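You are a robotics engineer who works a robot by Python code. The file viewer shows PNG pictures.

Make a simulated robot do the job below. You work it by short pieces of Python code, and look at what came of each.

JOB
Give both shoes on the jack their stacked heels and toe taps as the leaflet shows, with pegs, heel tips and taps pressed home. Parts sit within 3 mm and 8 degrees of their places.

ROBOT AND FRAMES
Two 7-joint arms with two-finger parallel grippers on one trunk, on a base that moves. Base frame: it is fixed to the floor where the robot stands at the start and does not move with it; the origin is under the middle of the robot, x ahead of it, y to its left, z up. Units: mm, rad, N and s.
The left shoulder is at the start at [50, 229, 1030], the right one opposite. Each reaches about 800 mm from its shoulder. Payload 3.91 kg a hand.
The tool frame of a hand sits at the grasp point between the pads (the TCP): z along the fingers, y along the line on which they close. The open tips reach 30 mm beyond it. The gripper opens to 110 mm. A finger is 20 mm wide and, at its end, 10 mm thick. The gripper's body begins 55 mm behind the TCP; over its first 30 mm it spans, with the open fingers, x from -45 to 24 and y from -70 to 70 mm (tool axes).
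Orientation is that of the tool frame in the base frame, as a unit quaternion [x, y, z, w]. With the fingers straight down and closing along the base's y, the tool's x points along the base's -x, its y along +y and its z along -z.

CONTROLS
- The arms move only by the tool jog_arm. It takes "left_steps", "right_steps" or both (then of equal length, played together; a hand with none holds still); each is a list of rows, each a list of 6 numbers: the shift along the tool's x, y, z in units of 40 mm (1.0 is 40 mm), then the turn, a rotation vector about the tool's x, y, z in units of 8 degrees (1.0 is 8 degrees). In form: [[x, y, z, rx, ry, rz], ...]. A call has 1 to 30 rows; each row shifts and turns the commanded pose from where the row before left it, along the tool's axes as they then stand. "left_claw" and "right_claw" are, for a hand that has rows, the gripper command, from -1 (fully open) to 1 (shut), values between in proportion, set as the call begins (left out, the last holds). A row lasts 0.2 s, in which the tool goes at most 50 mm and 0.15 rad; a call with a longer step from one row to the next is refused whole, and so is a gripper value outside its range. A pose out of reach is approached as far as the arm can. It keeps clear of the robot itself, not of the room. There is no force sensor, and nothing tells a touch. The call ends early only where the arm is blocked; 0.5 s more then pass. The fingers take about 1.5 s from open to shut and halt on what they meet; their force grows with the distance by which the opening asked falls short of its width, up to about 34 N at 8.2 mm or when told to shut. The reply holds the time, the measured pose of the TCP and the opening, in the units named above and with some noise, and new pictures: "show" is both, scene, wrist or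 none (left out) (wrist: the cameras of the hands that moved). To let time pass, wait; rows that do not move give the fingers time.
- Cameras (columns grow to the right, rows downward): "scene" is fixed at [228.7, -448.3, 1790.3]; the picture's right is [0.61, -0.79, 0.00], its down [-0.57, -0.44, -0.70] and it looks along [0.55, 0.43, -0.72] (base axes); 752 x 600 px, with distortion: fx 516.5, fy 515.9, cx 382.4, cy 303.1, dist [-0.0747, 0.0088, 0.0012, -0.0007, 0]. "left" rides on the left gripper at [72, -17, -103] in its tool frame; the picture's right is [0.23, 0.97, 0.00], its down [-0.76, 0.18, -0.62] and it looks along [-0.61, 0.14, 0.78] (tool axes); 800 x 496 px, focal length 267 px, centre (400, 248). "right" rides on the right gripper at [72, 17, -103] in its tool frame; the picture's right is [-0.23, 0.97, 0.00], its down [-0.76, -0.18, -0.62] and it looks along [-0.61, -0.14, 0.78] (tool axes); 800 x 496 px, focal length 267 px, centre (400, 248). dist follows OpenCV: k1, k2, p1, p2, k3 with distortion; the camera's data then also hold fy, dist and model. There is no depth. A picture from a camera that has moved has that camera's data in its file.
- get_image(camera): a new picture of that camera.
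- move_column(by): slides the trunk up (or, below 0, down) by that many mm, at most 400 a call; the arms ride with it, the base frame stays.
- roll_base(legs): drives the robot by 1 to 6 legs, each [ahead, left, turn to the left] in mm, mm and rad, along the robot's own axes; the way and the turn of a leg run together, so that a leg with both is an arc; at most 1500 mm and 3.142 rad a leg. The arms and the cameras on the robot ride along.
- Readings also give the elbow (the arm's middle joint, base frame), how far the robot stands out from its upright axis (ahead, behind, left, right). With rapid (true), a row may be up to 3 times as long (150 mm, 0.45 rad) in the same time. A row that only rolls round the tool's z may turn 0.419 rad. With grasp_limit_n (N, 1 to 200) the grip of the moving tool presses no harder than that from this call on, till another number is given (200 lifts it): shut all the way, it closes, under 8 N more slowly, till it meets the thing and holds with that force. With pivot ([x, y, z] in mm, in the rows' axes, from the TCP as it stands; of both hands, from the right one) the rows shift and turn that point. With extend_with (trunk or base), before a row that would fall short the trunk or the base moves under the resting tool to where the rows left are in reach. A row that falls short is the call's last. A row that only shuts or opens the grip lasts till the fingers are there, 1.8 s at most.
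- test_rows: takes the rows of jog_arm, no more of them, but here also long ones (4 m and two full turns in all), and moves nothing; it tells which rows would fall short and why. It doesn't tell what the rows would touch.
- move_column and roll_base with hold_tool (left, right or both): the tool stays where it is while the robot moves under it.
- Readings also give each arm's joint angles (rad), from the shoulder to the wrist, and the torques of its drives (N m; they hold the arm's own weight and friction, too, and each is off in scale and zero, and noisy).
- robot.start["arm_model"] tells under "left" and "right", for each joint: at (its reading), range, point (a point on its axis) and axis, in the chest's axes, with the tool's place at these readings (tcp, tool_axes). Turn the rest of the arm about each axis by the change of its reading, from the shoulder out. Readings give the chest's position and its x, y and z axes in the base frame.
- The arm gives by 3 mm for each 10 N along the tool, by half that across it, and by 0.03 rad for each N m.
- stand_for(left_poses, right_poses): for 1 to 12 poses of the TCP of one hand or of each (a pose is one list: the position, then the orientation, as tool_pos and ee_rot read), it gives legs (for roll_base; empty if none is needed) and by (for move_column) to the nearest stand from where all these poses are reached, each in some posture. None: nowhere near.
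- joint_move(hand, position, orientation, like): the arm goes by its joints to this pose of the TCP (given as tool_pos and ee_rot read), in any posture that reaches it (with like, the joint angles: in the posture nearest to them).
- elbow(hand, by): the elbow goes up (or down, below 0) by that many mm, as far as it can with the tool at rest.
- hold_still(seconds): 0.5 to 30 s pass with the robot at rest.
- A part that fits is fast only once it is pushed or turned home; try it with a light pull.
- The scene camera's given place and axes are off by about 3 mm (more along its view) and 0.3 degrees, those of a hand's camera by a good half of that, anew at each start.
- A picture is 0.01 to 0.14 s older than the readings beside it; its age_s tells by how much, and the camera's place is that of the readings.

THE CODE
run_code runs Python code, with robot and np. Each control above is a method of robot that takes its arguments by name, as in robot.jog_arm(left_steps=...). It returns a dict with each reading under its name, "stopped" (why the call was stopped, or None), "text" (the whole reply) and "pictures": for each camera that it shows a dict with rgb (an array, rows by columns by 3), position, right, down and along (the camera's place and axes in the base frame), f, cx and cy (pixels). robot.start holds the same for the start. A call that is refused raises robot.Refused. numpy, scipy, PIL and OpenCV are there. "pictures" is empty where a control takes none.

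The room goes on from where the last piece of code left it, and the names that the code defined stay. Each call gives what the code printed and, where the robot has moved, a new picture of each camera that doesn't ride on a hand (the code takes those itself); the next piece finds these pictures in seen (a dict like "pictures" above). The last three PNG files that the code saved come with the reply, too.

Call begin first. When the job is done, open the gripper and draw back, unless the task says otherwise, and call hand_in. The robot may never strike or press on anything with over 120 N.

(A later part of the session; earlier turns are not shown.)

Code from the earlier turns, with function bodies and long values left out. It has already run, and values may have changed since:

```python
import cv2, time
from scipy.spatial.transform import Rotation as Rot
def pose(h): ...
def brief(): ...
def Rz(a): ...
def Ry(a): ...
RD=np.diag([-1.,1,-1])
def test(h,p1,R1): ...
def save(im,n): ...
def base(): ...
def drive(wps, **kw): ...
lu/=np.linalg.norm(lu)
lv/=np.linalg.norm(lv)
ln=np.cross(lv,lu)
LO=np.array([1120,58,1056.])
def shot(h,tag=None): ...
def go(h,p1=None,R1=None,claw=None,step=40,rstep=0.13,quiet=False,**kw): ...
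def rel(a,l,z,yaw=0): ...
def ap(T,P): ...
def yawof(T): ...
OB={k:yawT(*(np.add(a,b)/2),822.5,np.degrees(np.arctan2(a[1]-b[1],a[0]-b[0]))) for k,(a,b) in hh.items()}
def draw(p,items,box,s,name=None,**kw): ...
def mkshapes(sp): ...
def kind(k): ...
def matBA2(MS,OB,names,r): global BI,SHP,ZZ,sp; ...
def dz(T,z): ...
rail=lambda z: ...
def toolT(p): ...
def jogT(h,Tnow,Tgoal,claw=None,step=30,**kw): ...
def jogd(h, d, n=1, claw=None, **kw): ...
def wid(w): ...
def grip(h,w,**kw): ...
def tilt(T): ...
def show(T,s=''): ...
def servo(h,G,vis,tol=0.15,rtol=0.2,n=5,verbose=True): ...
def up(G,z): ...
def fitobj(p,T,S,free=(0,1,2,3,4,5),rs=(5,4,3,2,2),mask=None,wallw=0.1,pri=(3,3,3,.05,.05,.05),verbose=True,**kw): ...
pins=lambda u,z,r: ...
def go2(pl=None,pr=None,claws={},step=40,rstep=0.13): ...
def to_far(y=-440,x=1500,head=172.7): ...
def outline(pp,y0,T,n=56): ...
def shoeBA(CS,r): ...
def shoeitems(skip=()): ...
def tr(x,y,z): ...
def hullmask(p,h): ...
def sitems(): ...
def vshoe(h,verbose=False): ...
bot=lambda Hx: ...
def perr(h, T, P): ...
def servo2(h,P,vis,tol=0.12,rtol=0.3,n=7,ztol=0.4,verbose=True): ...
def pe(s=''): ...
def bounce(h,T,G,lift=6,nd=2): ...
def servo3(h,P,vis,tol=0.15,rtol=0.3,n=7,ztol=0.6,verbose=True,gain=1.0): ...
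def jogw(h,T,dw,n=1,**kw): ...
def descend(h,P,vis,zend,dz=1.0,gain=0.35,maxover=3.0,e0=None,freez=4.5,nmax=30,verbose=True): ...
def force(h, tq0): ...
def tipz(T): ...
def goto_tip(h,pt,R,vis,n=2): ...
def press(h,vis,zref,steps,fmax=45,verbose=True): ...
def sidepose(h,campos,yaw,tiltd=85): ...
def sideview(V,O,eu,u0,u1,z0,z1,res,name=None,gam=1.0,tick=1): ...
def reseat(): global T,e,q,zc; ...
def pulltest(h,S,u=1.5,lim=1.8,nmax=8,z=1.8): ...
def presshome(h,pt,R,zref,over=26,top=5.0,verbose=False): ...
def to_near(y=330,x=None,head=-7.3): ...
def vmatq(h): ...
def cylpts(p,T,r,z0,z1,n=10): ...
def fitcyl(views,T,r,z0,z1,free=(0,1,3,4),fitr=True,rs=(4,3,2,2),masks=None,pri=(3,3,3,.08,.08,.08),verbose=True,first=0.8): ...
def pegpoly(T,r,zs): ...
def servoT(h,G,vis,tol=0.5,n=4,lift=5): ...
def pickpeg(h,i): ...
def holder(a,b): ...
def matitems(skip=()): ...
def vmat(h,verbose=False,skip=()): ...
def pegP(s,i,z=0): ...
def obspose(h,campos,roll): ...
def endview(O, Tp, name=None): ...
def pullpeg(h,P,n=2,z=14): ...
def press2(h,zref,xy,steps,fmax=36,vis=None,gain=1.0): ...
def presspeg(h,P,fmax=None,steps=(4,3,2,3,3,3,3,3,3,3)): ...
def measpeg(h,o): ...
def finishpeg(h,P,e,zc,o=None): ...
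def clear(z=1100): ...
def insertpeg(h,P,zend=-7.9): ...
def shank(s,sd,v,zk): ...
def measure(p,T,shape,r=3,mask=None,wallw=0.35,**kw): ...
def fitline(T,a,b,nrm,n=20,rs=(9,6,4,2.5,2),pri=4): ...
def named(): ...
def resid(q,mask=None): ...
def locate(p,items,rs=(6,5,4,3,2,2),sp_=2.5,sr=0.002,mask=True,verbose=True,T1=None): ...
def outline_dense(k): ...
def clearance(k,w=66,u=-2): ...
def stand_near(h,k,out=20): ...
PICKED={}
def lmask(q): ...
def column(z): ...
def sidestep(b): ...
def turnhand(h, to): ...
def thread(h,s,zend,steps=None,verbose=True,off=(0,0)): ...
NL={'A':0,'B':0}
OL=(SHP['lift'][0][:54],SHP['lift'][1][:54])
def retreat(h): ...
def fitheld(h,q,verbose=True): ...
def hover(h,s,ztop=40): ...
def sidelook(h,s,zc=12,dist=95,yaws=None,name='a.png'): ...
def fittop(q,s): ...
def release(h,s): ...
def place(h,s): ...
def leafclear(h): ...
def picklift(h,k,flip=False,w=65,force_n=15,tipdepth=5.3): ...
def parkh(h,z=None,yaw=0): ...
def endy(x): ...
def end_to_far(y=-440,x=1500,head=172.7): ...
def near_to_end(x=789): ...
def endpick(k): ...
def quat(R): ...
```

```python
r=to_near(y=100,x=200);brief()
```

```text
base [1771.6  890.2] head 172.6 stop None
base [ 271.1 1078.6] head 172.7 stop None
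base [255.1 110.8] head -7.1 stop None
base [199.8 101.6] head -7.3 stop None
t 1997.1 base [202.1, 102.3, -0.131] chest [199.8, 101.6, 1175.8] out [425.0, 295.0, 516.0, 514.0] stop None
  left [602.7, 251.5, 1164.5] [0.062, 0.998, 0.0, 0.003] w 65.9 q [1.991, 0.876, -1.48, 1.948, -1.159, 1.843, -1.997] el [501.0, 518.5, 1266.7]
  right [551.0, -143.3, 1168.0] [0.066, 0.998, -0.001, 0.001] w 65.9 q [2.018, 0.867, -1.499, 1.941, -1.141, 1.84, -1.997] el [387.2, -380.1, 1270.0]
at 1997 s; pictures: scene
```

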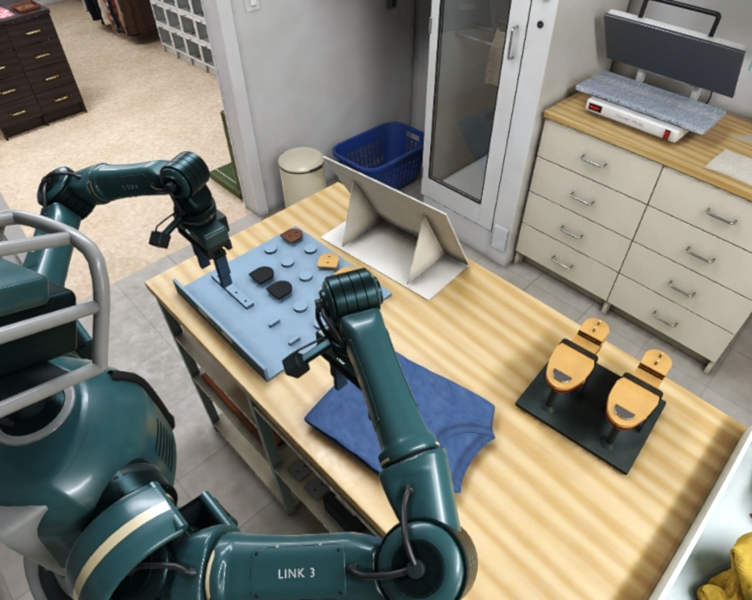

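```python
turnhand('left',180)
p,R=rel(380,330,1170,170);go('left',p,R,quiet=True)
go('left',p,Rz(-7.3+170)@Ry(-25)@RD,quiet=True)
V=shot('left');save(V['rgb'],'a.png');print(V['position'],V['along'])
go('left',p,R,quiet=True);go('left',*rel(380,200,1170,170),quiet=True);turnhand('left',0);brief()
```

```text
[ 729.7  365.4 1235. ] [-0.88  0.13 -0.45]
t 2013.4 base [201.8, 102.2, -0.131] chest [199.8, 100.6, 1175.0] out [425.0, 295.0, 514.0, 514.0] stop None
  left [600.5, 249.9, 1165.1] [0.062, 0.998, 0.003, 0.0] w 65.9 q [2.154, 0.866, -1.669, 1.944, -1.093, 1.759, -2.033] el [488.6, 521.4, 1291.8]
  right [551.0, -143.3, 1168.0] [0.066, 0.998, -0.001, 0.001] w 65.9 q [2.019, 0.866, -1.497, 1.939, -1.14, 1.841, -1.997] el [382.2, -377.8, 1268.9]
at 2013 s; pictures: scene, a.png
```

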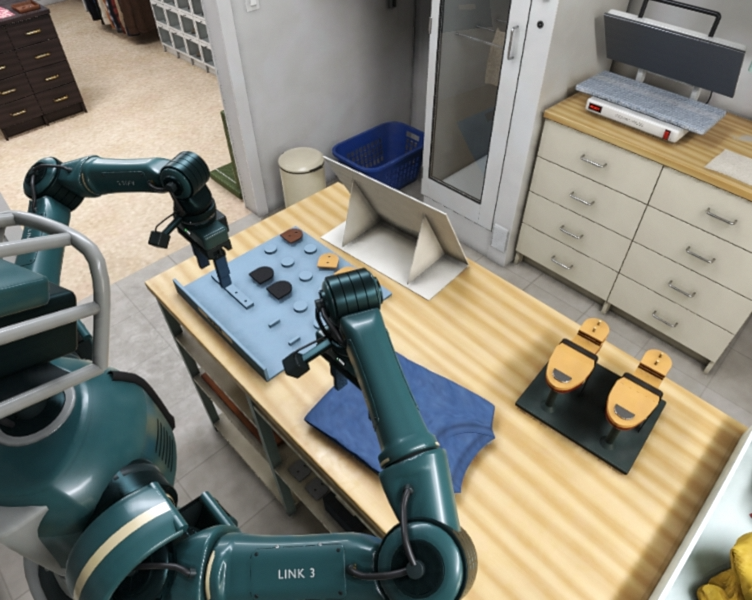

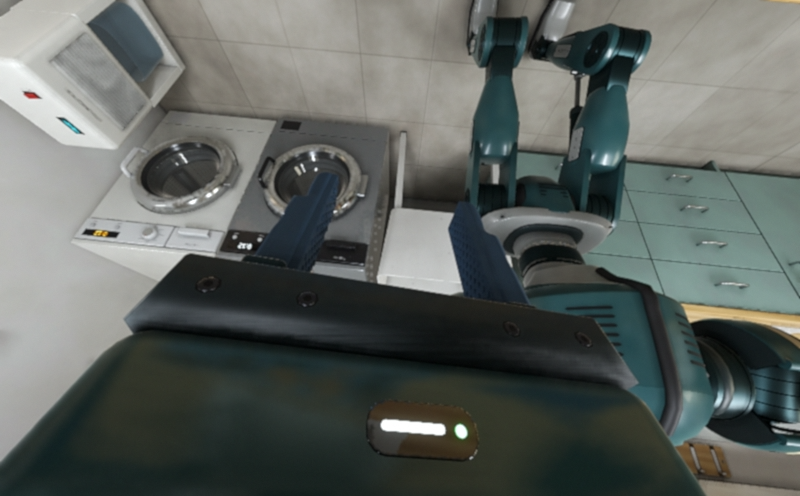

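```python
def floorpt(V,u,v,z=0):
    d=np.array(V['along'])+np.array(V['right'])*(u-V['cx'])/V['f']+np.array(V['down'])*(v-V['cy'])/V['f'];p=np.array(V['position']);return p+d*(z-p[2])/d[2]
for uv in [(650,163),(530,152),(790,175),(385,127),(270,120),(165,110),(403,132)]: print(uv,floorpt(V,*uv).round())
```

```text
(650, 163) [-502. -806.    0.]
(530, 152) [-419. -142.    0.]
(790, 175) [ -590. -1558.     0.]
(385, 127) [-240.  663.    0.]
(270, 120) [-182. 1306.    0.]
(165, 110) [-106. 1897.    0.]
(403, 132) [-274.  568.   -0.]
at 2013 s; pictures: none, as the robot has not moved
```

```python
r=drive([(200,60,82.7)])
if not r['stopped']: r=drive([(259,52,82.7)])
brief()
k='d3';R=Rz(yawof(OB[k]))@RD;c=ap(OB[k],[-2,0,0]);p=np.array([c[0],c[1],c[2]-5.3+30])
print(test('right',p,R)['text'][:400])
```

```text
base [200.5  61.8] head 82.7 stop None
base [258.5  51.6] head 82.7 stop None
t 2019.6 base [255.1, 47.6, 1.439] chest [258.5, 51.6, 1173.7] out [425.0, 295.0, 513.0, 515.0] stop None
  left [110.6, 452.1, 1165.9] [-0.662, 0.75, 0.003, -0.002] w 65.9 q [2.154, 0.864, -1.667, 1.944, -1.093, 1.759, -2.03] el [-158.3, 337.9, 1292.8]
  right [504.8, 403.3, 1166.6] [-0.659, 0.752, -0.001, 0.0] w 65.9 q [2.019, 0.866, -1.497, 1.939, -1.14, 1.841, -1.997] el [736.4, 235.6, 1269.7]
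every row is in reach
at 2020 s; pictures: scene
```

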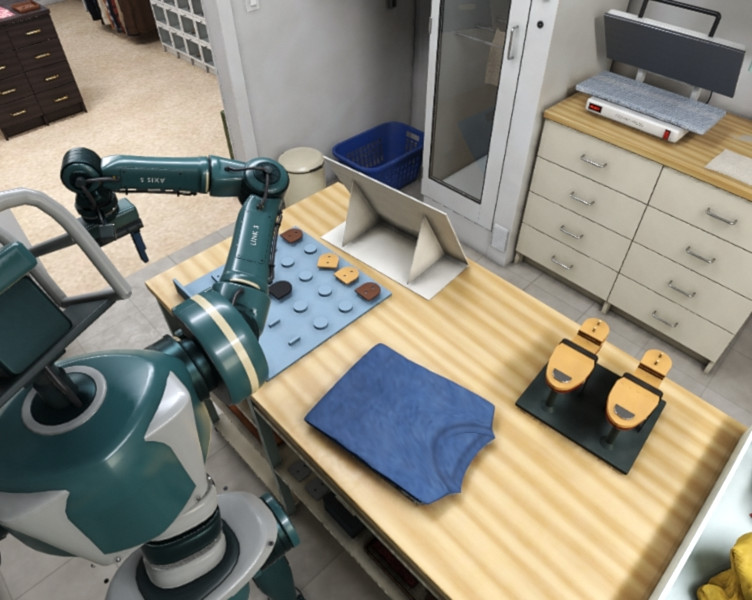

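```python
go('right',*rel(380,-400,1150,-60),quiet=True)
go('right',[900,230,1020],Rz(-7.7)@RD)
brief();print(leafclear('right'))
```

```text
right at [ 902.   232.6 1020.5] err [2.  2.6 0.5] rot err deg 0.26 w 65.9
t 2024.3 base [255.4, 47.6, 1.439] chest [259.2, 50.8, 1169.4] out [425.0, 295.0, 513.0, 660.0] stop None
  left [110.3, 452.2, 1165.9] [-0.662, 0.75, 0.003, -0.002] w 65.9 q [2.161, 0.86, -1.662, 1.934, -1.084, 1.77, -2.033] el [-157.4, 339.8, 1289.6]
  right [902.0, 232.6, 1020.5] [0.067, 0.998, -0.001, -0.002] w 65.9 q [1.904, 1.873, -1.667, 1.653, -1.649, 1.803, -1.791] el [781.4, -34.7, 1143.1]
(228, array([ 902.,  232., 1047.]))
at 2024 s; pictures: scene
```

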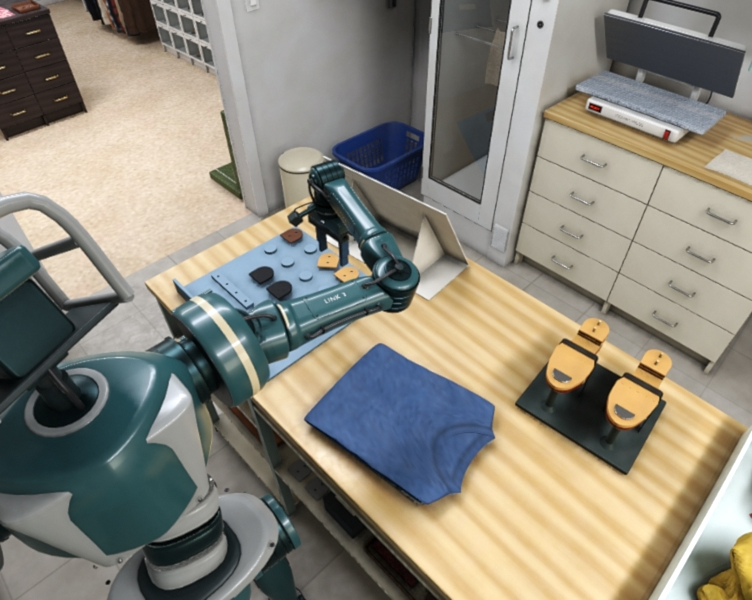

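```python
print(picklift('right','d3'));brief()
```

```text
d3 clearance 16.8
arm axis to leaflet (132, array([ 997.,  206., 1048.]))
servo right iters 1 err [ 0.04 -0.45  0.15] rot 0.40 fit n 208 px 0.10
servo right iters 1 err [-0.2  -0.25 -0.09] rot 0.42 fit n 202 px 0.13
w 56.8
fitobj n 65 med px 0.12 d [-0.24  0.14  0.  ] [ 0.   -0.47  0.71]
held [-1.44 -0.08 24.8 ] w 56.8
True
t 2033.1 base [255.4, 47.6, 1.439] chest [259.0, 51.6, 1179.2] out [424.0, 295.0, 515.0, 758.0] stop None
  left [109.7, 452.8, 1164.6] [-0.661, 0.75, 0.003, -0.003] w 65.9 q [2.152, 0.867, -1.679, 1.955, -1.098, 1.745, -2.03] el [-159.8, 340.1, 1296.8]
  right [995.5, 204.5, 907.0] [0.067, 0.998, -0.001, 0.004] w 56.8 q [1.651, 1.758, -1.913, 1.197, -1.494, 1.319, -2.135] el [790.0, -7.3, 1170.6]
at 2033 s; pictures: scene, right.png
```

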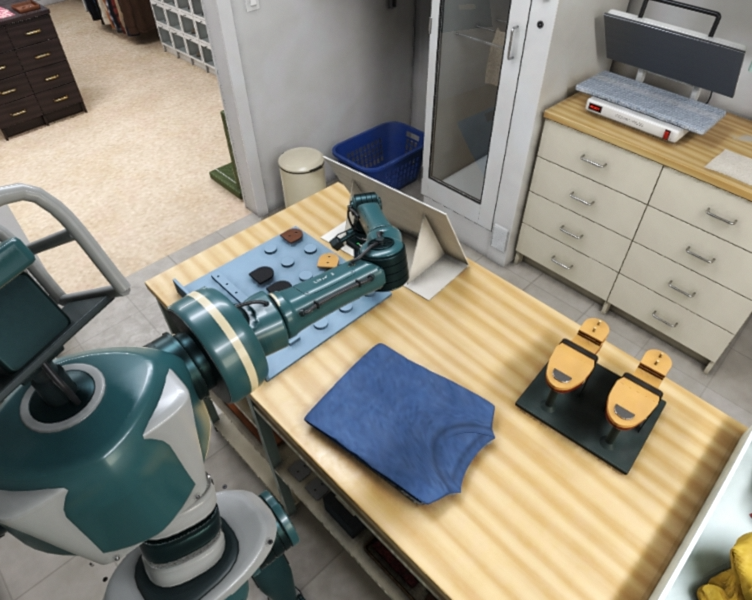

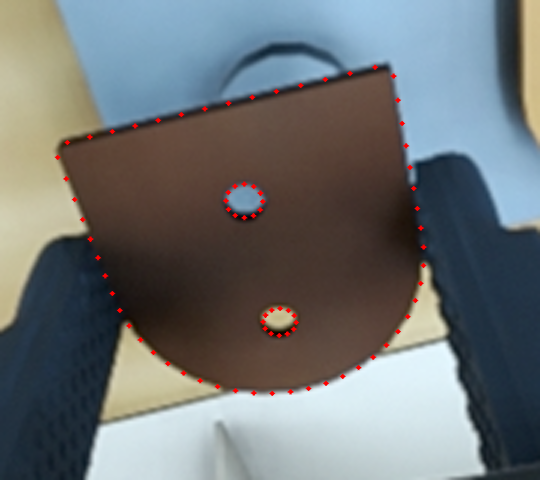

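```python
def side_out(h='right'):
    go(h,pose(h)[0]+[-100,20,110],quiet=True)
    go(h,*rel(380,-400 if h=='right' else 400,1150,-60 if h=='right' else 60),quiet=True);parkh(h)
side_out()
r=drive([(200,60,-7.3)])
if not r['stopped']: r=near_to_end()
brief()
```

```text
base [198.8  59.5] head -7.6 stop None
base [ 797.6 1068.7] head -97.5 stop None
base [ 788.9 1036.1] head -97.3 stop None
t 2063.5 base [789.3, 1033.2, -1.7] chest [788.9, 1036.1, 1181.2] out [425.0, 295.0, 515.0, 515.0] stop None
  left [938.1, 635.1, 1166.3] [0.75, 0.662, 0.002, 0.002] w 65.9 q [2.149, 0.867, -1.681, 1.957, -1.101, 1.744, -2.03] el [1210.4, 748.8, 1299.0]
  right [543.9, 685.8, 1171.9] [0.75, 0.661, 0.002, -0.002] w 56.8 q [1.984, 0.867, -1.463, 1.943, -1.15, 1.857, -1.991] el [308.2, 848.1, 1273.7]
at 2063 s; pictures: scene
```

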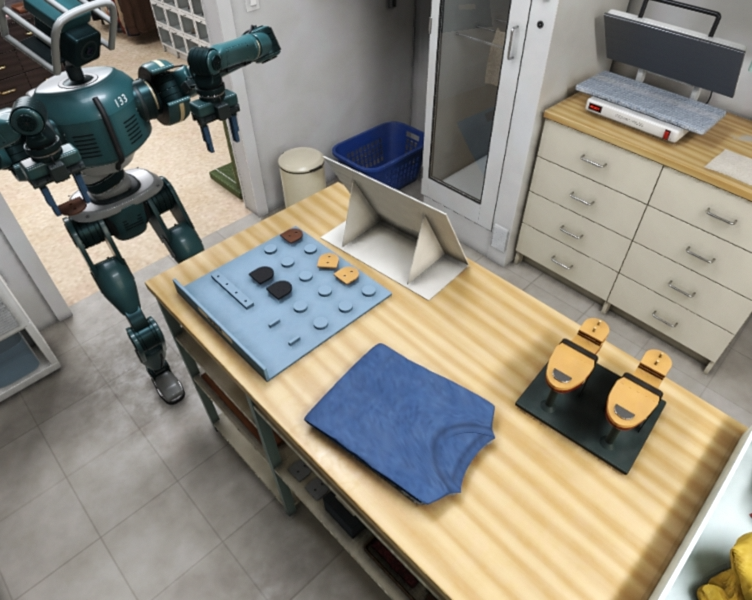

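```python
print(endpick('d1'));brief()
```

```text
d1 clearance 95.2
arm axis to leaflet (120, array([1044.,  543., 1047.]))
servo left iters 1 err [ 0.54 -0.18 -0.63] rot 0.29 fit n 139 px 0.13
servo left iters 1 err [-0.41 -0.29  0.64] rot 0.25 fit n 128 px 0.13
w 57.0
fitobj n 65 med px 0.07 d [-0.58  0.42  0.  ] [ 0.   -0.77 -0.53]
held [-1.05  0.15 24.06] w 57.0
True
t 2081.9 base [789.3, 1033.1, -1.7] chest [789.0, 1037.9, 1181.7] out [425.0, 295.0, 517.0, 515.0] stop None
  left [941.7, 635.8, 1170.7] [0.75, 0.661, -0.002, -0.002] w 57.0 q [2.145, 0.88, -1.662, 1.951, -1.094, 1.754, -2.04] el [1214.0, 747.6, 1299.6]
  right [543.8, 686.1, 1172.0] [0.75, 0.661, 0.002, -0.001] w 56.8 q [1.983, 0.867, -1.463, 1.944, -1.152, 1.855, -1.991] el [311.5, 846.9, 1270.9]
at 2082 s; pictures: scene, left.png
```

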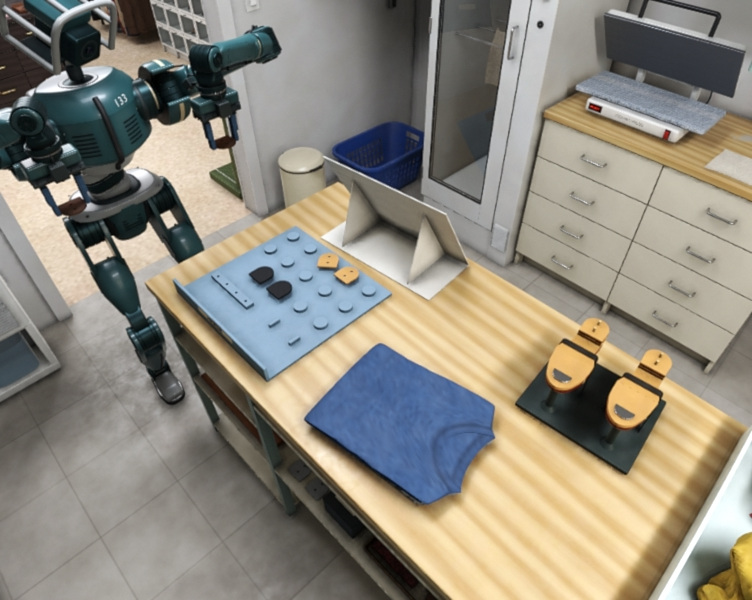

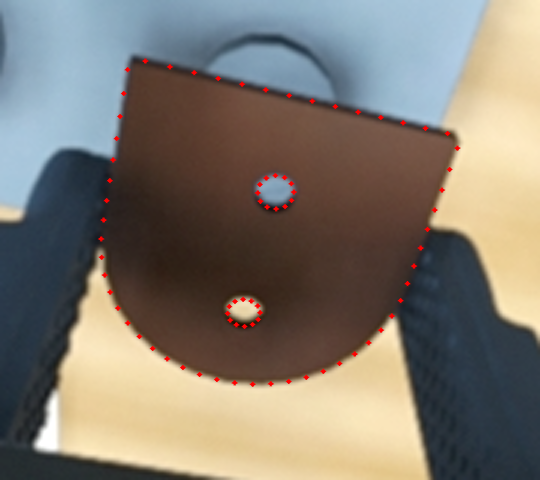

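```python
r=end_to_far()
if not r['stopped']: print(place('right','A'),NL)
```

```text
base [1770.1  878.5] head 172.7 stop None
base [1694.  -388.1] head 172.5 stop None
base [1501.1 -439.9] head 172.7 stop None
fitobj n 65 med px 0.13 d [0.01 0.03 0.  ] [0.   0.07 0.12]
servo right iters 3 err [ 0.11  0.15 -0.26] rot [-0.2  -0.06 -0.29] fit n 158 px 0.16
released at [-0.19 -0.14 23.8 ]
fitobj n 54 med px 0.06 d [ 0.52 -0.28 -0.93] [-0.66  0.5  -0.24]
fitobj n 54 med px 0.10 d [-0.29 -0.29  0.  ] [ 0.    0.   -0.27]
True {'A': 5, 'B': 4}
at 2142 s; pictures: scene, right.png
```

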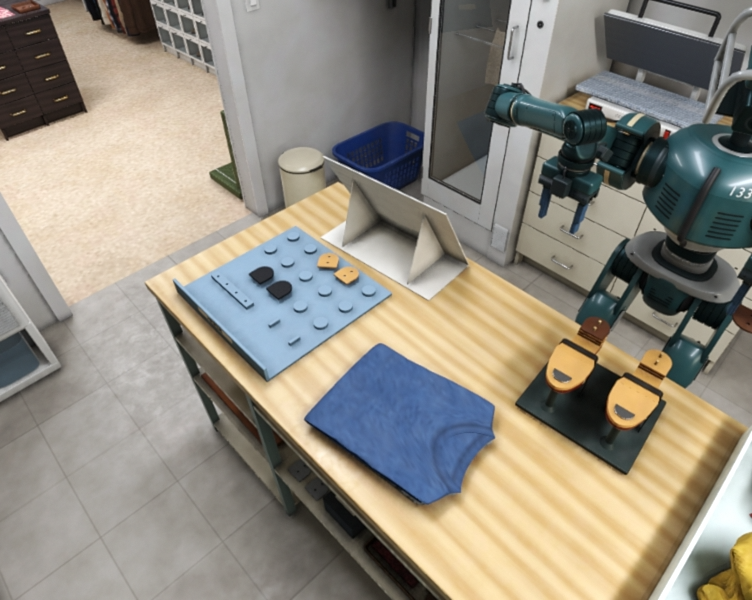

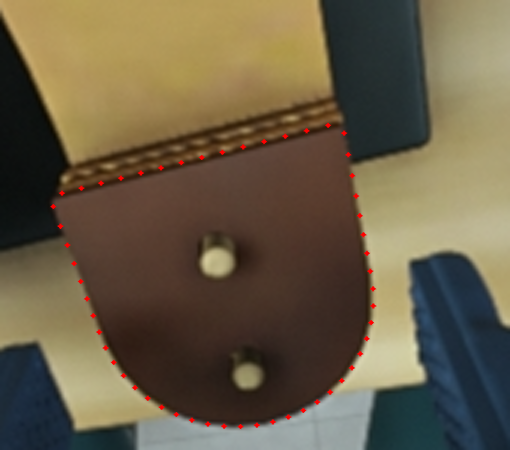

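```python
print(place('left','B'),NL);brief()
```

```text
fitobj n 66 med px 0.17 d [ 0.01 -0.11  0.  ] [ 0.    0.07 -0.42]
servo left iters 4 err [-0.44  0.01  0.48] rot [ 0.22 -0.09  0.1 ] fit n 148 px 0.08
released at [ 0.21  0.21 24.78]
fitobj n 54 med px 0.11 d [0.11 0.23 0.01] [0.23 0.26 0.65]
fitobj n 54 med px 0.10 d [0.04 0.26 0.  ] [0.   0.   0.79]
True {'A': 5, 'B': 5}
t 2179.6 base [1500.1, -439.9, 3.018] chest [1499.1, -439.8, 1181.4] out [426.0, 295.0, 514.0, 514.0] stop None
  left [1095.6, -589.3, 1172.2] [0.998, -0.063, 0.0, 0.001] w 65.9 q [2.108, 0.867, -1.613, 1.939, -1.11, 1.785, -2.025] el [1206.3, -859.8, 1289.7]
  right [1147.2, -194.8, 1172.4] [0.998, -0.063, -0.001, 0.0] w 66.1 q [2.012, 0.866, -1.496, 1.943, -1.145, 1.838, -1.998] el [1315.2, 41.8, 1273.6]
at 2180 s; pictures: scene, left.png
```

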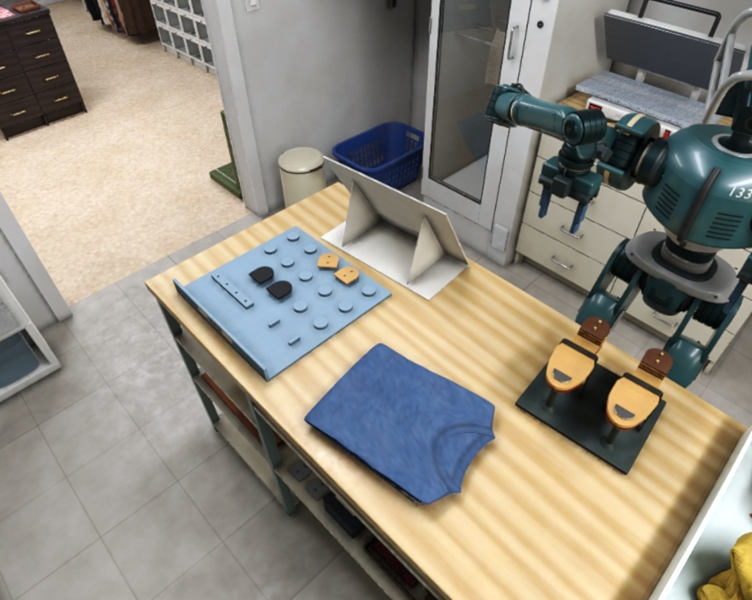

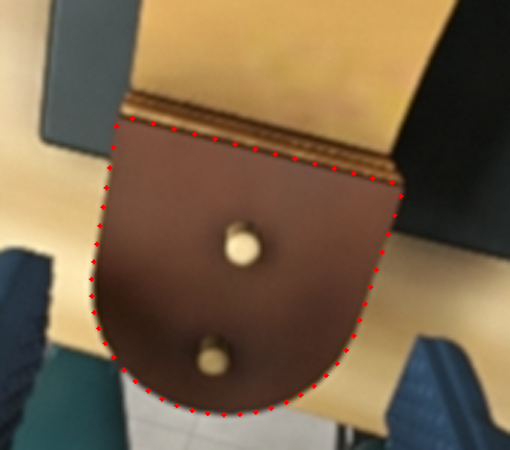

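```python
S=seen['scene']
im=S['rgb'][140:310,300:490];save(cv2.resize(im,None,fx=5,fy=5,interpolation=cv2.INTER_CUBIC),'a.png')
def scenept(u,v,z):
    K=np.array([[516.5,0,382.4],[0,515.9,303.1],[0,0,1]]);x,y=cv2.undistortPoints(np.array([[[u,v]]],float),K,np.array([-0.0747,0.0088,0.0012,-0.0007,0]))[0,0]
    d=np.array(S['along'])+np.array(S['right'])*x+np.array(S['down'])*y;p=np.array(S['position']);return p+d*(z-p[2])/d[2]
for uv in [(343,244),(409,281),(322,238),(430,298),(467,266)]: print(uv,scenept(*uv,810).round())
print(scenept(328,261,823.6),OB['t1'][:3,3])
```

```text
(343, 244) [1101.  380.  810.]
(409, 281) [1091.  130.  810.]
(322, 238) [1083.  448.  810.]
(430, 298) [1072.   47.  810.]
(467, 266) [1244.   36.  810.]
[1005.11  351.89  823.6 ] [1024.34  375.96  823.61]
at 2180 s; pictures: a.png
```

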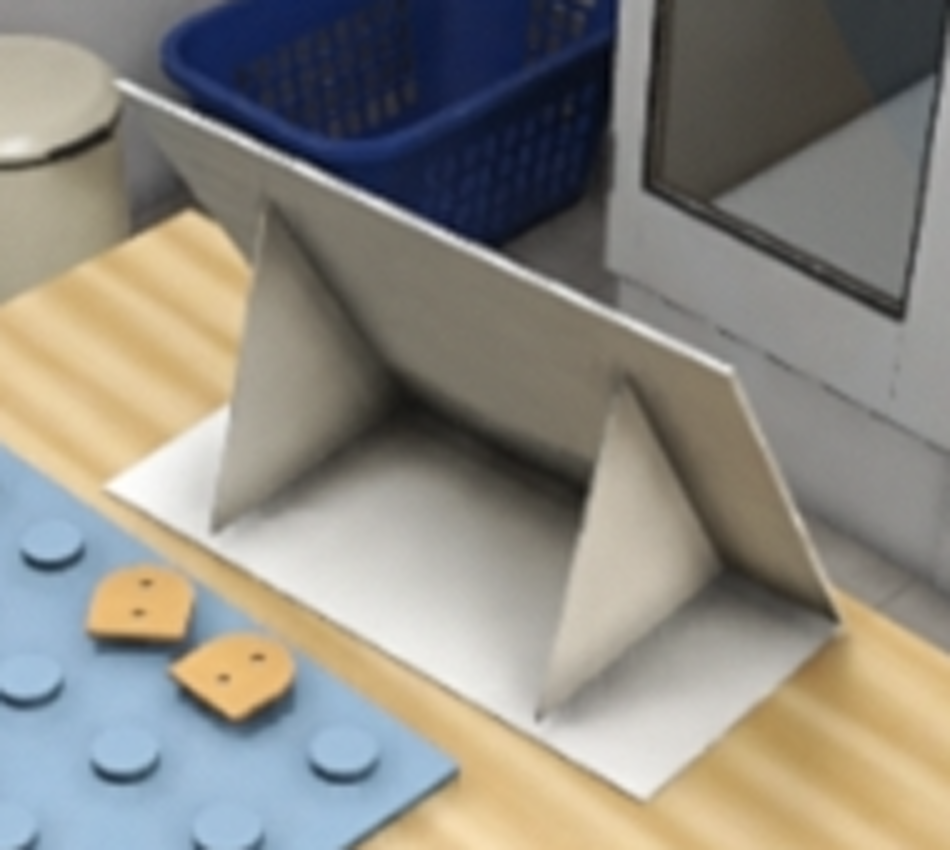

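```python
r=drive([(1700,base()[1]+40,172.7),(1770,880,None)])
if not r['stopped']: r=drive([(1600,1010,None),(700,1110,None),(270,1080,None)])
if not r['stopped']: r=drive([(None,None,-97.3),(280,720,None)])
if not r['stopped']: r=drive([(342,712,-97.3)])
brief()
k='t1';R=Rz(yawof(OB[k]))@RD;c=ap(OB[k],[-2,0,0]);p=np.array([c[0],c[1],c[2]-5.3+30])
print(test('left',p,R)['text'][:400],clearance('t1',65))
```

```text
base [1756.4  873.8] head 173.6 stop None
base [ 272.1 1073.6] head 174.2 stop None
base [280. 720.] head -97.3 stop None
base [341.  711.4] head -97.3 stop None
t 2208.2 base [343.7, 713.1, -1.696] chest [341.0, 711.4, 1179.8] out [426.0, 295.0, 514.0, 514.0] stop None
  left [491.9, 309.6, 1172.0] [0.75, 0.662, 0.0, 0.0] w 65.9 q [2.108, 0.867, -1.613, 1.939, -1.108, 1.785, -2.021] el [760.5, 420.4, 1292.6]
  right [96.5, 360.1, 1171.7] [0.75, 0.661, -0.001, 0.0] w 66.1 q [2.011, 0.866, -1.496, 1.943, -1.147, 1.838, -1.998] el [-138.2, 525.7, 1275.0]
every row is in reach 16.865602540035923
at 2208 s; pictures: scene
```

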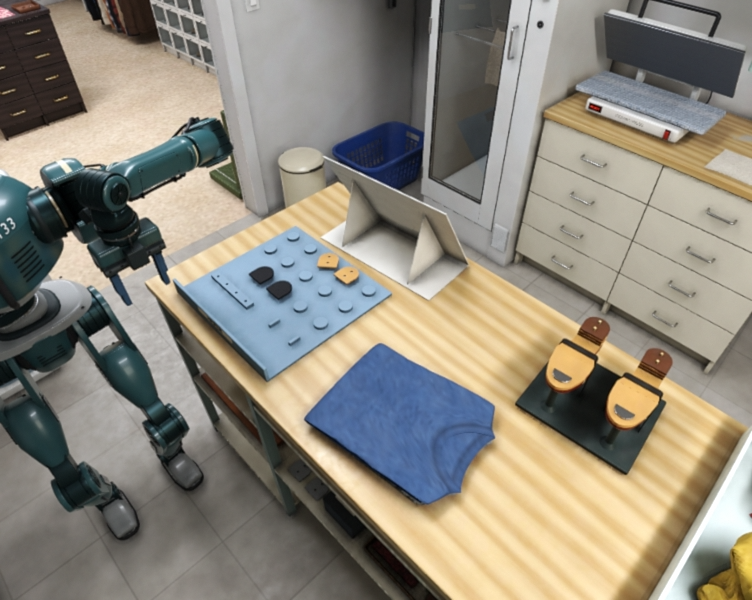

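```python
go('left',*rel(380,400,1150,70),quiet=True)
go('left',[920,380,1020],Rz(32.5)@RD);print(leafclear('left'))
print(picklift('left','t1'));brief()
```

```text
left at [ 920.6  380.5 1021.8] err [0.6 0.5 1.8] rot err deg 0.59 w 65.9
(218, array([ 922.,  380., 1048.]))
t1 clearance 16.9
arm axis to leaflet (117, array([1022.,  375., 1047.]))
servo left iters 1 err [-0.36  0.23 -0.11] rot 0.26 fit n 184 px 0.16
servo left iters 1 err [-0.08  0.07 -0.01] rot 0.27 fit n 176 px 0.16
w 57.3
fitobj n 66 med px 0.13 d [-0.57 -0.03  0.  ] [ 0.   -0.66  0.  ]
held [-1.37  0.17 24.71] w 57.3
True
t 2222.9 base [343.9, 713.1, -1.696] chest [340.9, 711.4, 1181.4] out [425.0, 295.0, 773.0, 514.0] stop None
  left [1023.3, 375.7, 909.2] [-0.28, 0.96, -0.002, 0.0] w 57.3 q [1.752, 1.744, -1.993, 1.15, -1.499, 1.332, -1.47] el [871.6, 628.5, 1166.7]
  right [96.5, 360.1, 1171.6] [0.75, 0.661, -0.001, 0.0] w 66.1 q [2.009, 0.867, -1.497, 1.944, -1.148, 1.836, -1.998] el [-139.8, 528.6, 1276.1]
at 2223 s; pictures: scene, left.png
```

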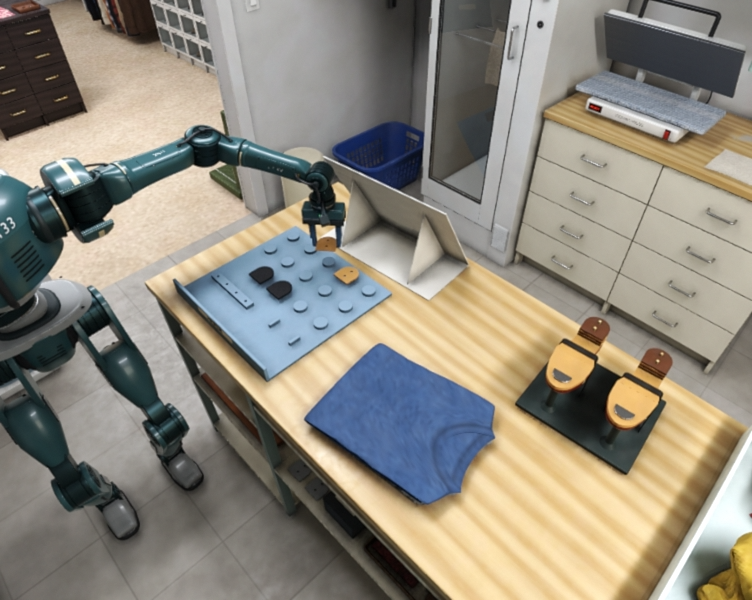

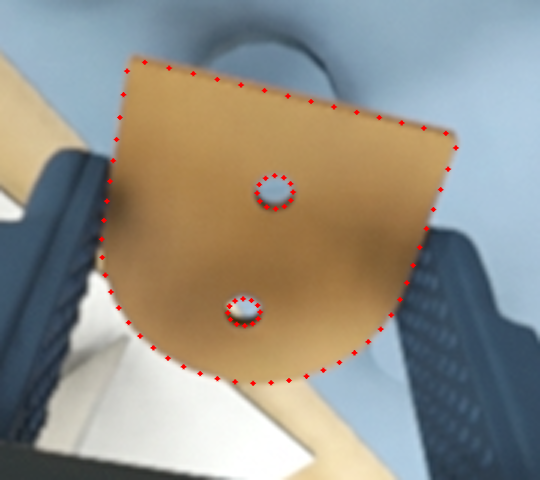

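```python
side_out('left')
r=drive([(280,715,None),(205,145,None),(None,None,-7.3),(None,None,82.7)])
if not r['stopped']: r=drive([(271,140,82.7)])
if not r['stopped']:
    go('right',*rel(380,-400,1150,-60),quiet=True)
    go('right',[912,318,1020],Rz(-7.6)@RD);print(leafclear('right'))
    print(picklift('right','t2'))
brief()
```

```text
base [205.9 149.4] head 81.0 stop None
base [272.5 141.3] head 82.6 stop None
right at [ 911.8  318.  1020.8] err [-0.2  0.   0.8] rot err deg 0.52 w 66.1
(224, array([ 911.,  318., 1047.]))
t2 clearance 131.8
arm axis to leaflet (122, array([1012.,  294., 1048.]))
servo right iters 1 err [ 0.37 -0.18 -0.4 ] rot 0.49 fit n 78 px 0.10
servo right iters 1 err [0.1  0.12 0.33] rot 0.19 fit n 78 px 0.14
w 57.0
fitobj n 65 med px 0.10 d [-0.21 -0.22  0.  ] [ 0.   -0.14  0.26]
held [-1.92 -0.13 24.36] w 57.0
True
t 2256.3 base [274.6, 142.0, 1.438] chest [270.8, 140.0, 1178.9] out [428.0, 295.0, 514.0, 761.0] stop None
  left [121.9, 545.5, 1171.6] [-0.66, 0.751, 0.0, -0.002] w 57.3 q [1.993, 0.862, -1.471, 1.929, -1.15, 1.859, -1.998] el [-144.1, 443.9, 1267.3]
  right [1010.0, 293.0, 907.5] [0.065, 0.998, 0.0, -0.001] w 57.0 q [1.745, 1.761, -1.972, 1.18, -1.51, 1.346, -2.152] el [804.1, 84.2, 1163.5]
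at 2256 s; pictures: scene, right.png
```

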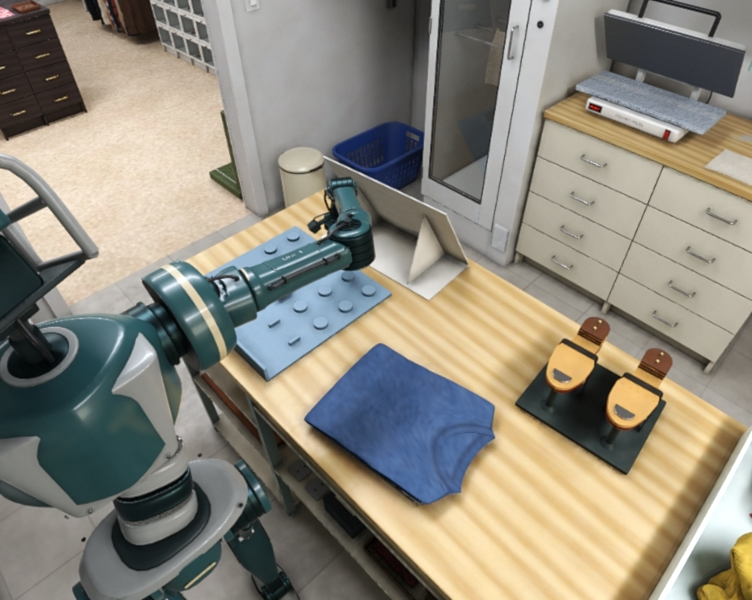

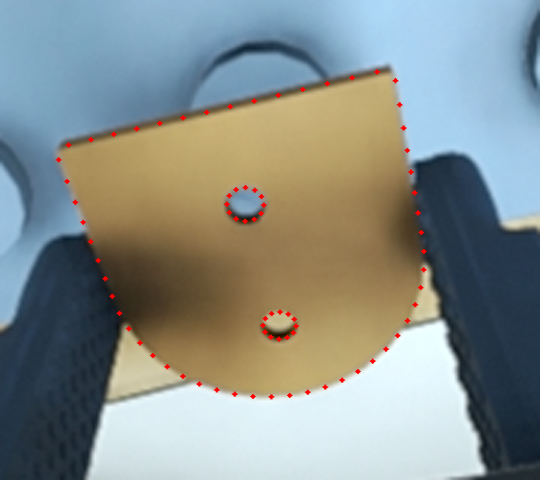

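```python
side_out('right')
r=drive([(210,148,-7.3)])
if not r['stopped']: r=to_far()
if not r['stopped']: print(place('right','A'),NL)
```

```text
base [209.3 148.7] head -7.1 stop None
base [ 272.8 1081. ] head 172.2 stop None
base [1772.2  877.5] head 171.9 stop None
base [1709.2 -388.1] head 173.6 stop None
base [1503.8 -438.5] head 172.6 stop None
fitobj n 65 med px 0.20 d [0.1  0.12 0.  ] [ 0.    0.18 -0.14]
servo right iters 3 err [-0.22 -0.11 -0.49] rot [-0.03 -0.18  0.06] fit n 157 px 0.13
released at [ 0.05  0.25 28.86]
fitobj n 54 med px 0.11 d [-0.1   0.27 -0.02] [-0.23  0.59  0.  ]
fitobj n 54 med px 0.11 d [-0.3   0.23  0.  ] [0.   0.   0.21]
True {'A': 6, 'B': 5}
at 2340 s; pictures: scene, right.png
```

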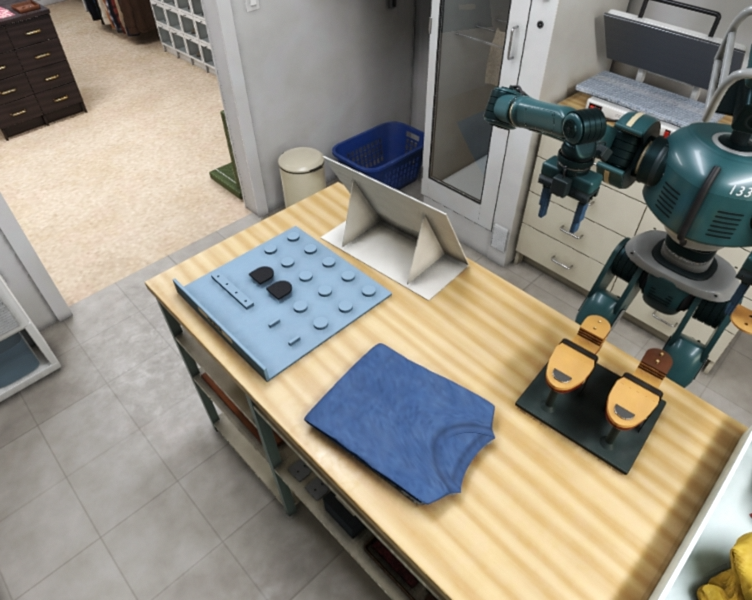

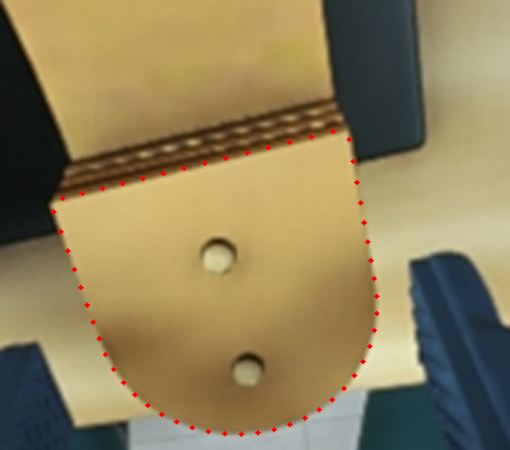

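```python
print(place('left','B'),NL);brief()
```

```text
fitobj n 66 med px 0.24 d [ 0.12 -0.18  0.  ] [ 0.    0.14 -0.19]
servo left iters 2 err [ 0.08 -0.06  0.16] rot [-0.01 -0.12 -0.16] fit n 150 px 0.10
released at [ 0.03  0.14 28.91]
fitobj n 54 med px 0.17 d [-0.07  0.09  0.15] [0.35 0.24 0.01]
fitobj n 54 med px 0.22 d [-0.03  0.18  0.  ] [0.   0.   0.01]
True {'A': 6, 'B': 6}
t 2371.6 base [1504.1, -440.4, 3.017] chest [1502.2, -439.1, 1180.9] out [425.0, 295.0, 517.0, 515.0] stop None
  left [1101.4, -590.2, 1168.6] [0.998, -0.064, -0.001, 0.001] w 65.9 q [1.969, 0.873, -1.452, 1.955, -1.164, 1.857, -1.988] el [1197.4, -859.3, 1265.6]
  right [1150.5, -194.1, 1172.4] [0.998, -0.064, 0.0, 0.002] w 66.1 q [1.969, 0.866, -1.449, 1.944, -1.161, 1.857, -1.988] el [1312.9, 40.0, 1267.7]
at 2372 s; pictures: scene, left.png
```

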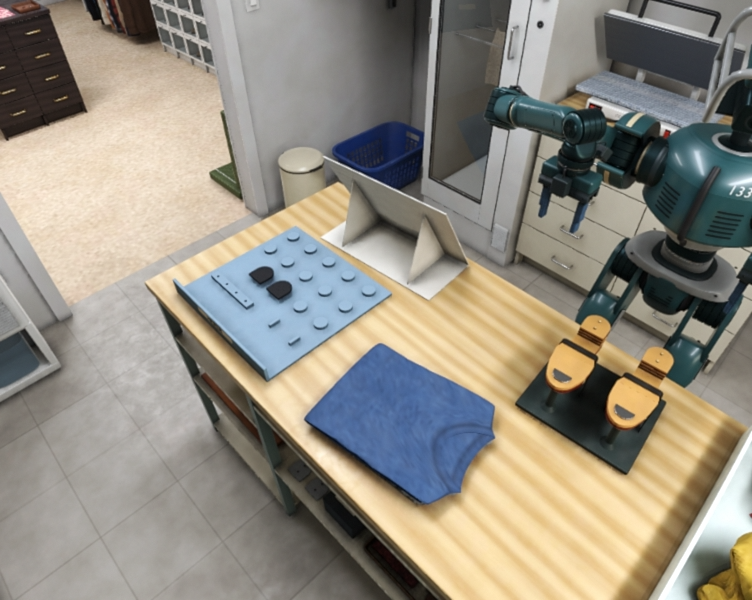

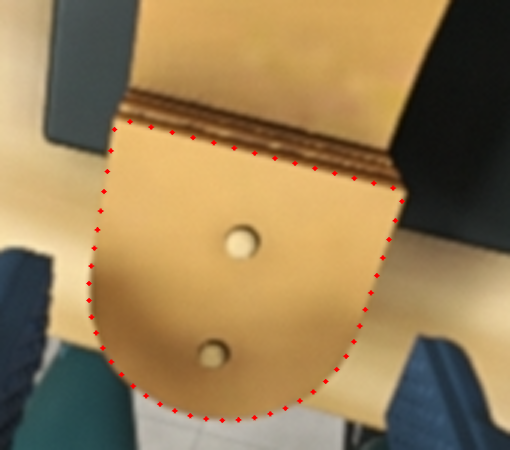

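```python
VA=sidelook('right','A',zc=28,name='a.png')
save(VA['rgb'],'b.png')
```

```text
-72.8 [1113.92 -367.23 1008.12] every row is in reach
[1102.88 -260.82  946.46] [1262.5, 7.8, 1134.7]
at 2391 s; pictures: scene, a.png, b.png
```

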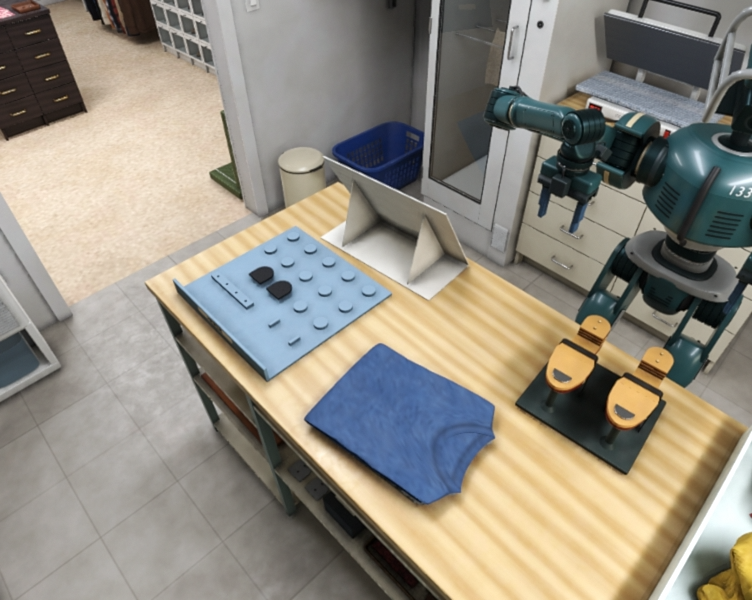

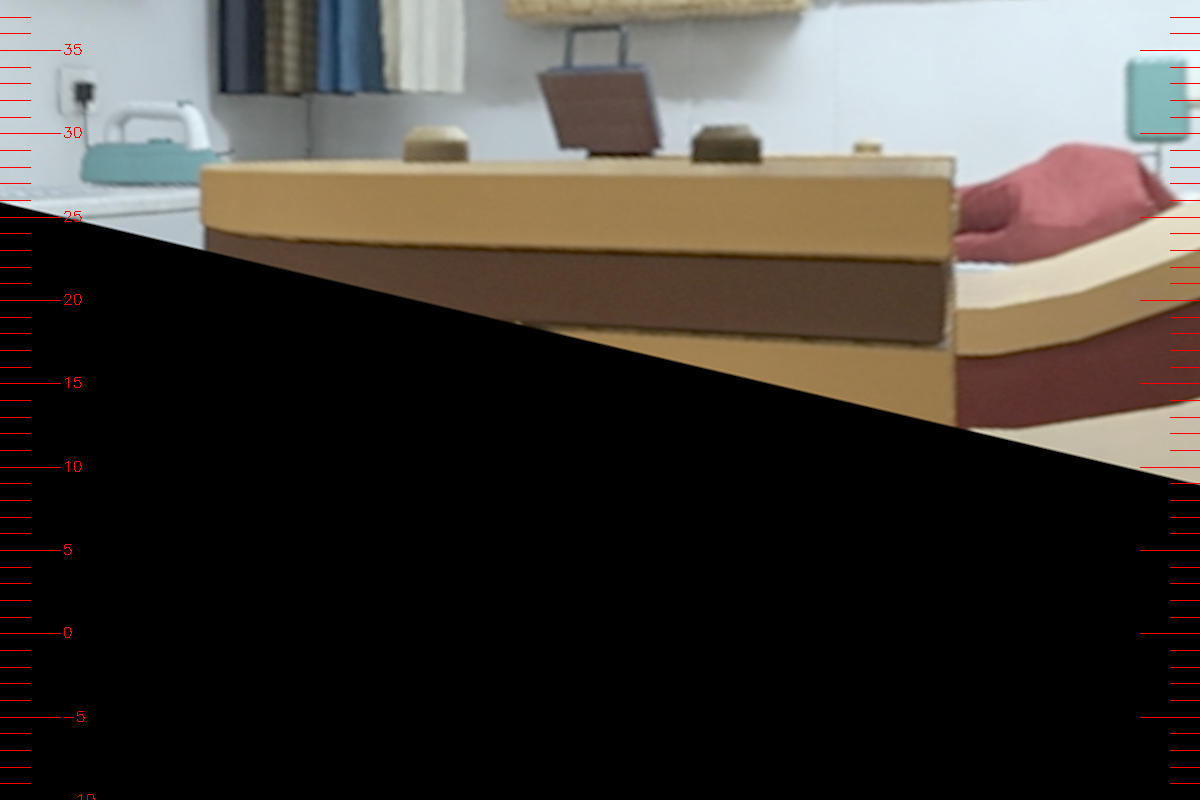

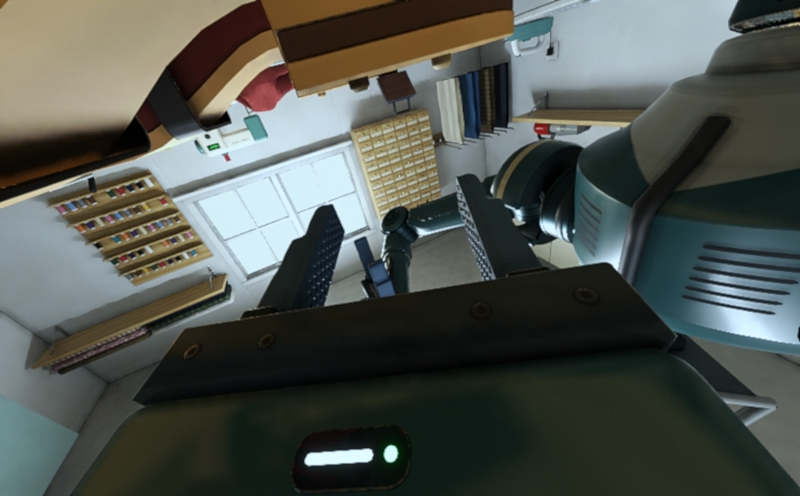

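```python
print(pegP('A',0)[:3,3],pegP('A',1)[:3,3])
def presspeg2(h,P,fmax=None,steps=(4,3,2,3,3,3,3,3,3,3)):
    q,T=goto_tip(h,P[:3,3]+[0,0,35.5],Rz(-2.84)@RD,vshoe,2);print('tip at',ap(T,[0,0,30])-P[:3,3],q['q'])
    return press2(h,917.25,P[:2,3],steps,fmax or (32 if h=='right' else 38))
h='right';turnhand(h,180);grip(h,0,grasp_limit_n=200)
P=pegP('A',0);go(h,P[:3,3]+[0,0,30+70],Rz(-2.84)@RD)
q,T=vshoe(h,True);print(ap(T,[0,0,30])-P[:3,3]);save(q['rgb'],'a.png')
```

```text
[1115.39 -350.63  917.25] [1141.36 -351.92  917.25]
right at [1115.5 -350.7 1017.4] err [ 0.11 -0.07  0.15] rot err deg 0.42 w 0.0
locate: n 184 med px 0.10 shift [-1.11  1.63 -0.26] rot [-0.15 -0.42 -0.05]
[-0.18  0.51 68.75]
at 2401 s; pictures: scene, a.png
```

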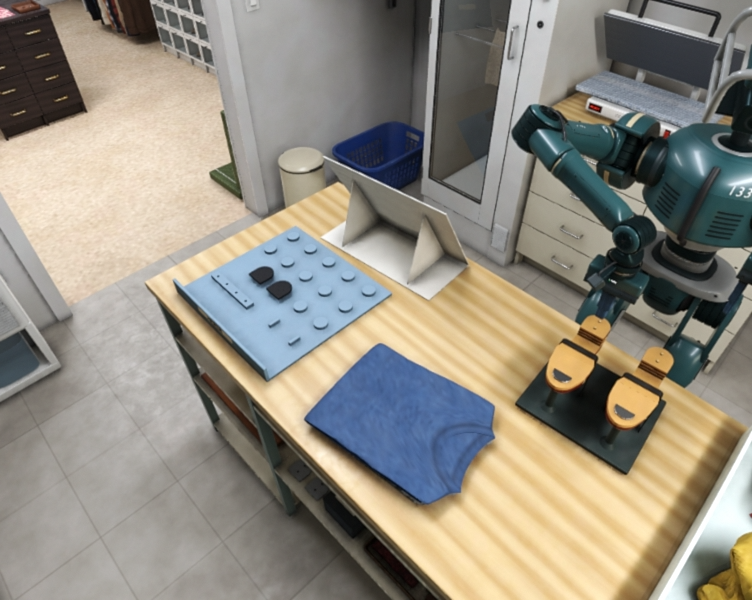

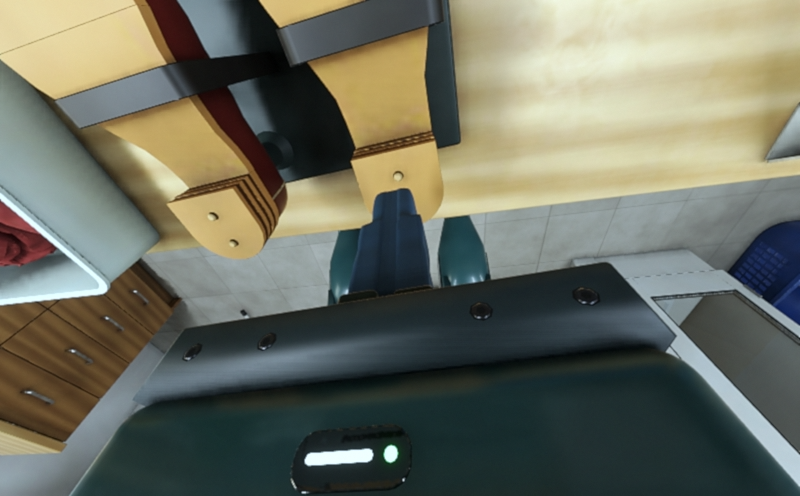

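```python
q,T=presspeg2('right',pegP('A',0))
q,T=presspeg2('right',pegP('A',1))
jogw('right',T,[0,0,25],2);grip('right',66);q,T=vshoe('right');Tl=fittop(q,'A');draw(q,[(Tl,OL)],(320,90,490,240),3,'a.png')
```

```text
tip at [ 0.57  0.17 35.8 ] (188, np.float64(0.14301680673058134))
 press 31.79@0N(0.7,-0.0) 29.92@2N(0.5,-0.0) 29.80@5N(0.3,-0.3) 29.75@10N(-0.4,-1.2) 29.46@13N(0.3,-0.0) 28.87@19N(0.1,-0.5) 29.06@24N(-0.2,-0.4) 28.46@27N(0.3,-0.8) 27.90@32N(1.2,-0.1) side cmd [2.62 2.99]
tip at [ 0.21 -0.58 35.7 ] (180, np.float64(0.15506385540304268))
 press 31.77@-3N(-0.1,-0.0) 29.61@1N(-0.1,0.1) 29.53@5N(-0.2,-0.2) 29.36@9N(-0.2,0.1) 29.45@12N(-0.7,-1.4) 28.67@18N(-0.2,-1.1) 28.98@24N(-0.2,0.5) 28.33@26N(-0.6,-1.4) 27.97@32N(-0.3,-1.0) 27.69@38N(-0.2,0.9) side cmd [1.47 4.49]
fitobj n 54 med px 0.19 d [-0.24  0.15  0.  ] [0.   0.   0.48]
at 2436 s; pictures: scene, a.png
```

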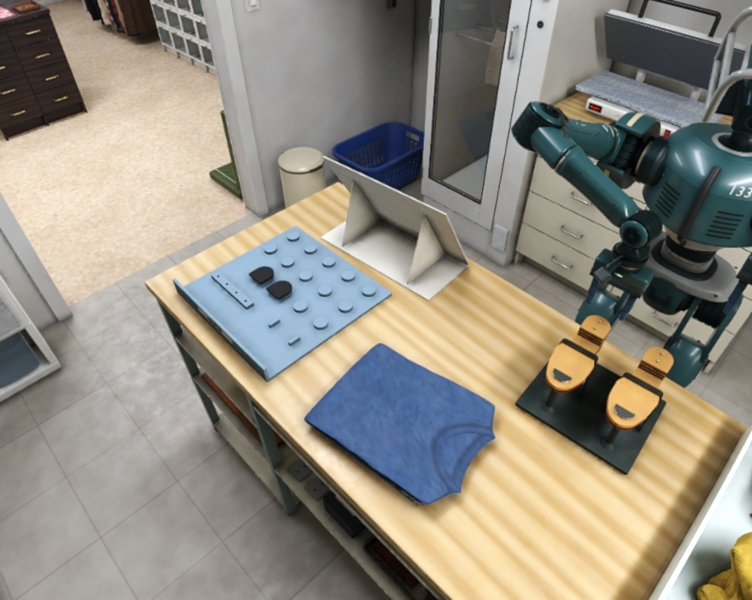

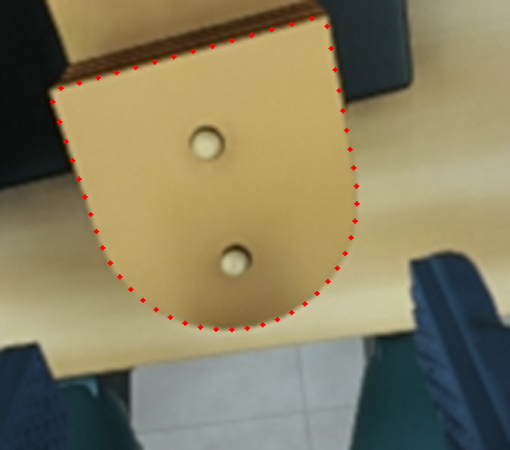

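```python
retreat('right')
VA2=sidelook('right','A',zc=28,name='a.png')
```

```text
-72.8 [1113.92 -367.23 1008.12] every row is in reach
[1100.97 -259.93  945.87] [1256.2, 7.1, 1141.0]
at 2463 s; pictures: scene, a.png
```

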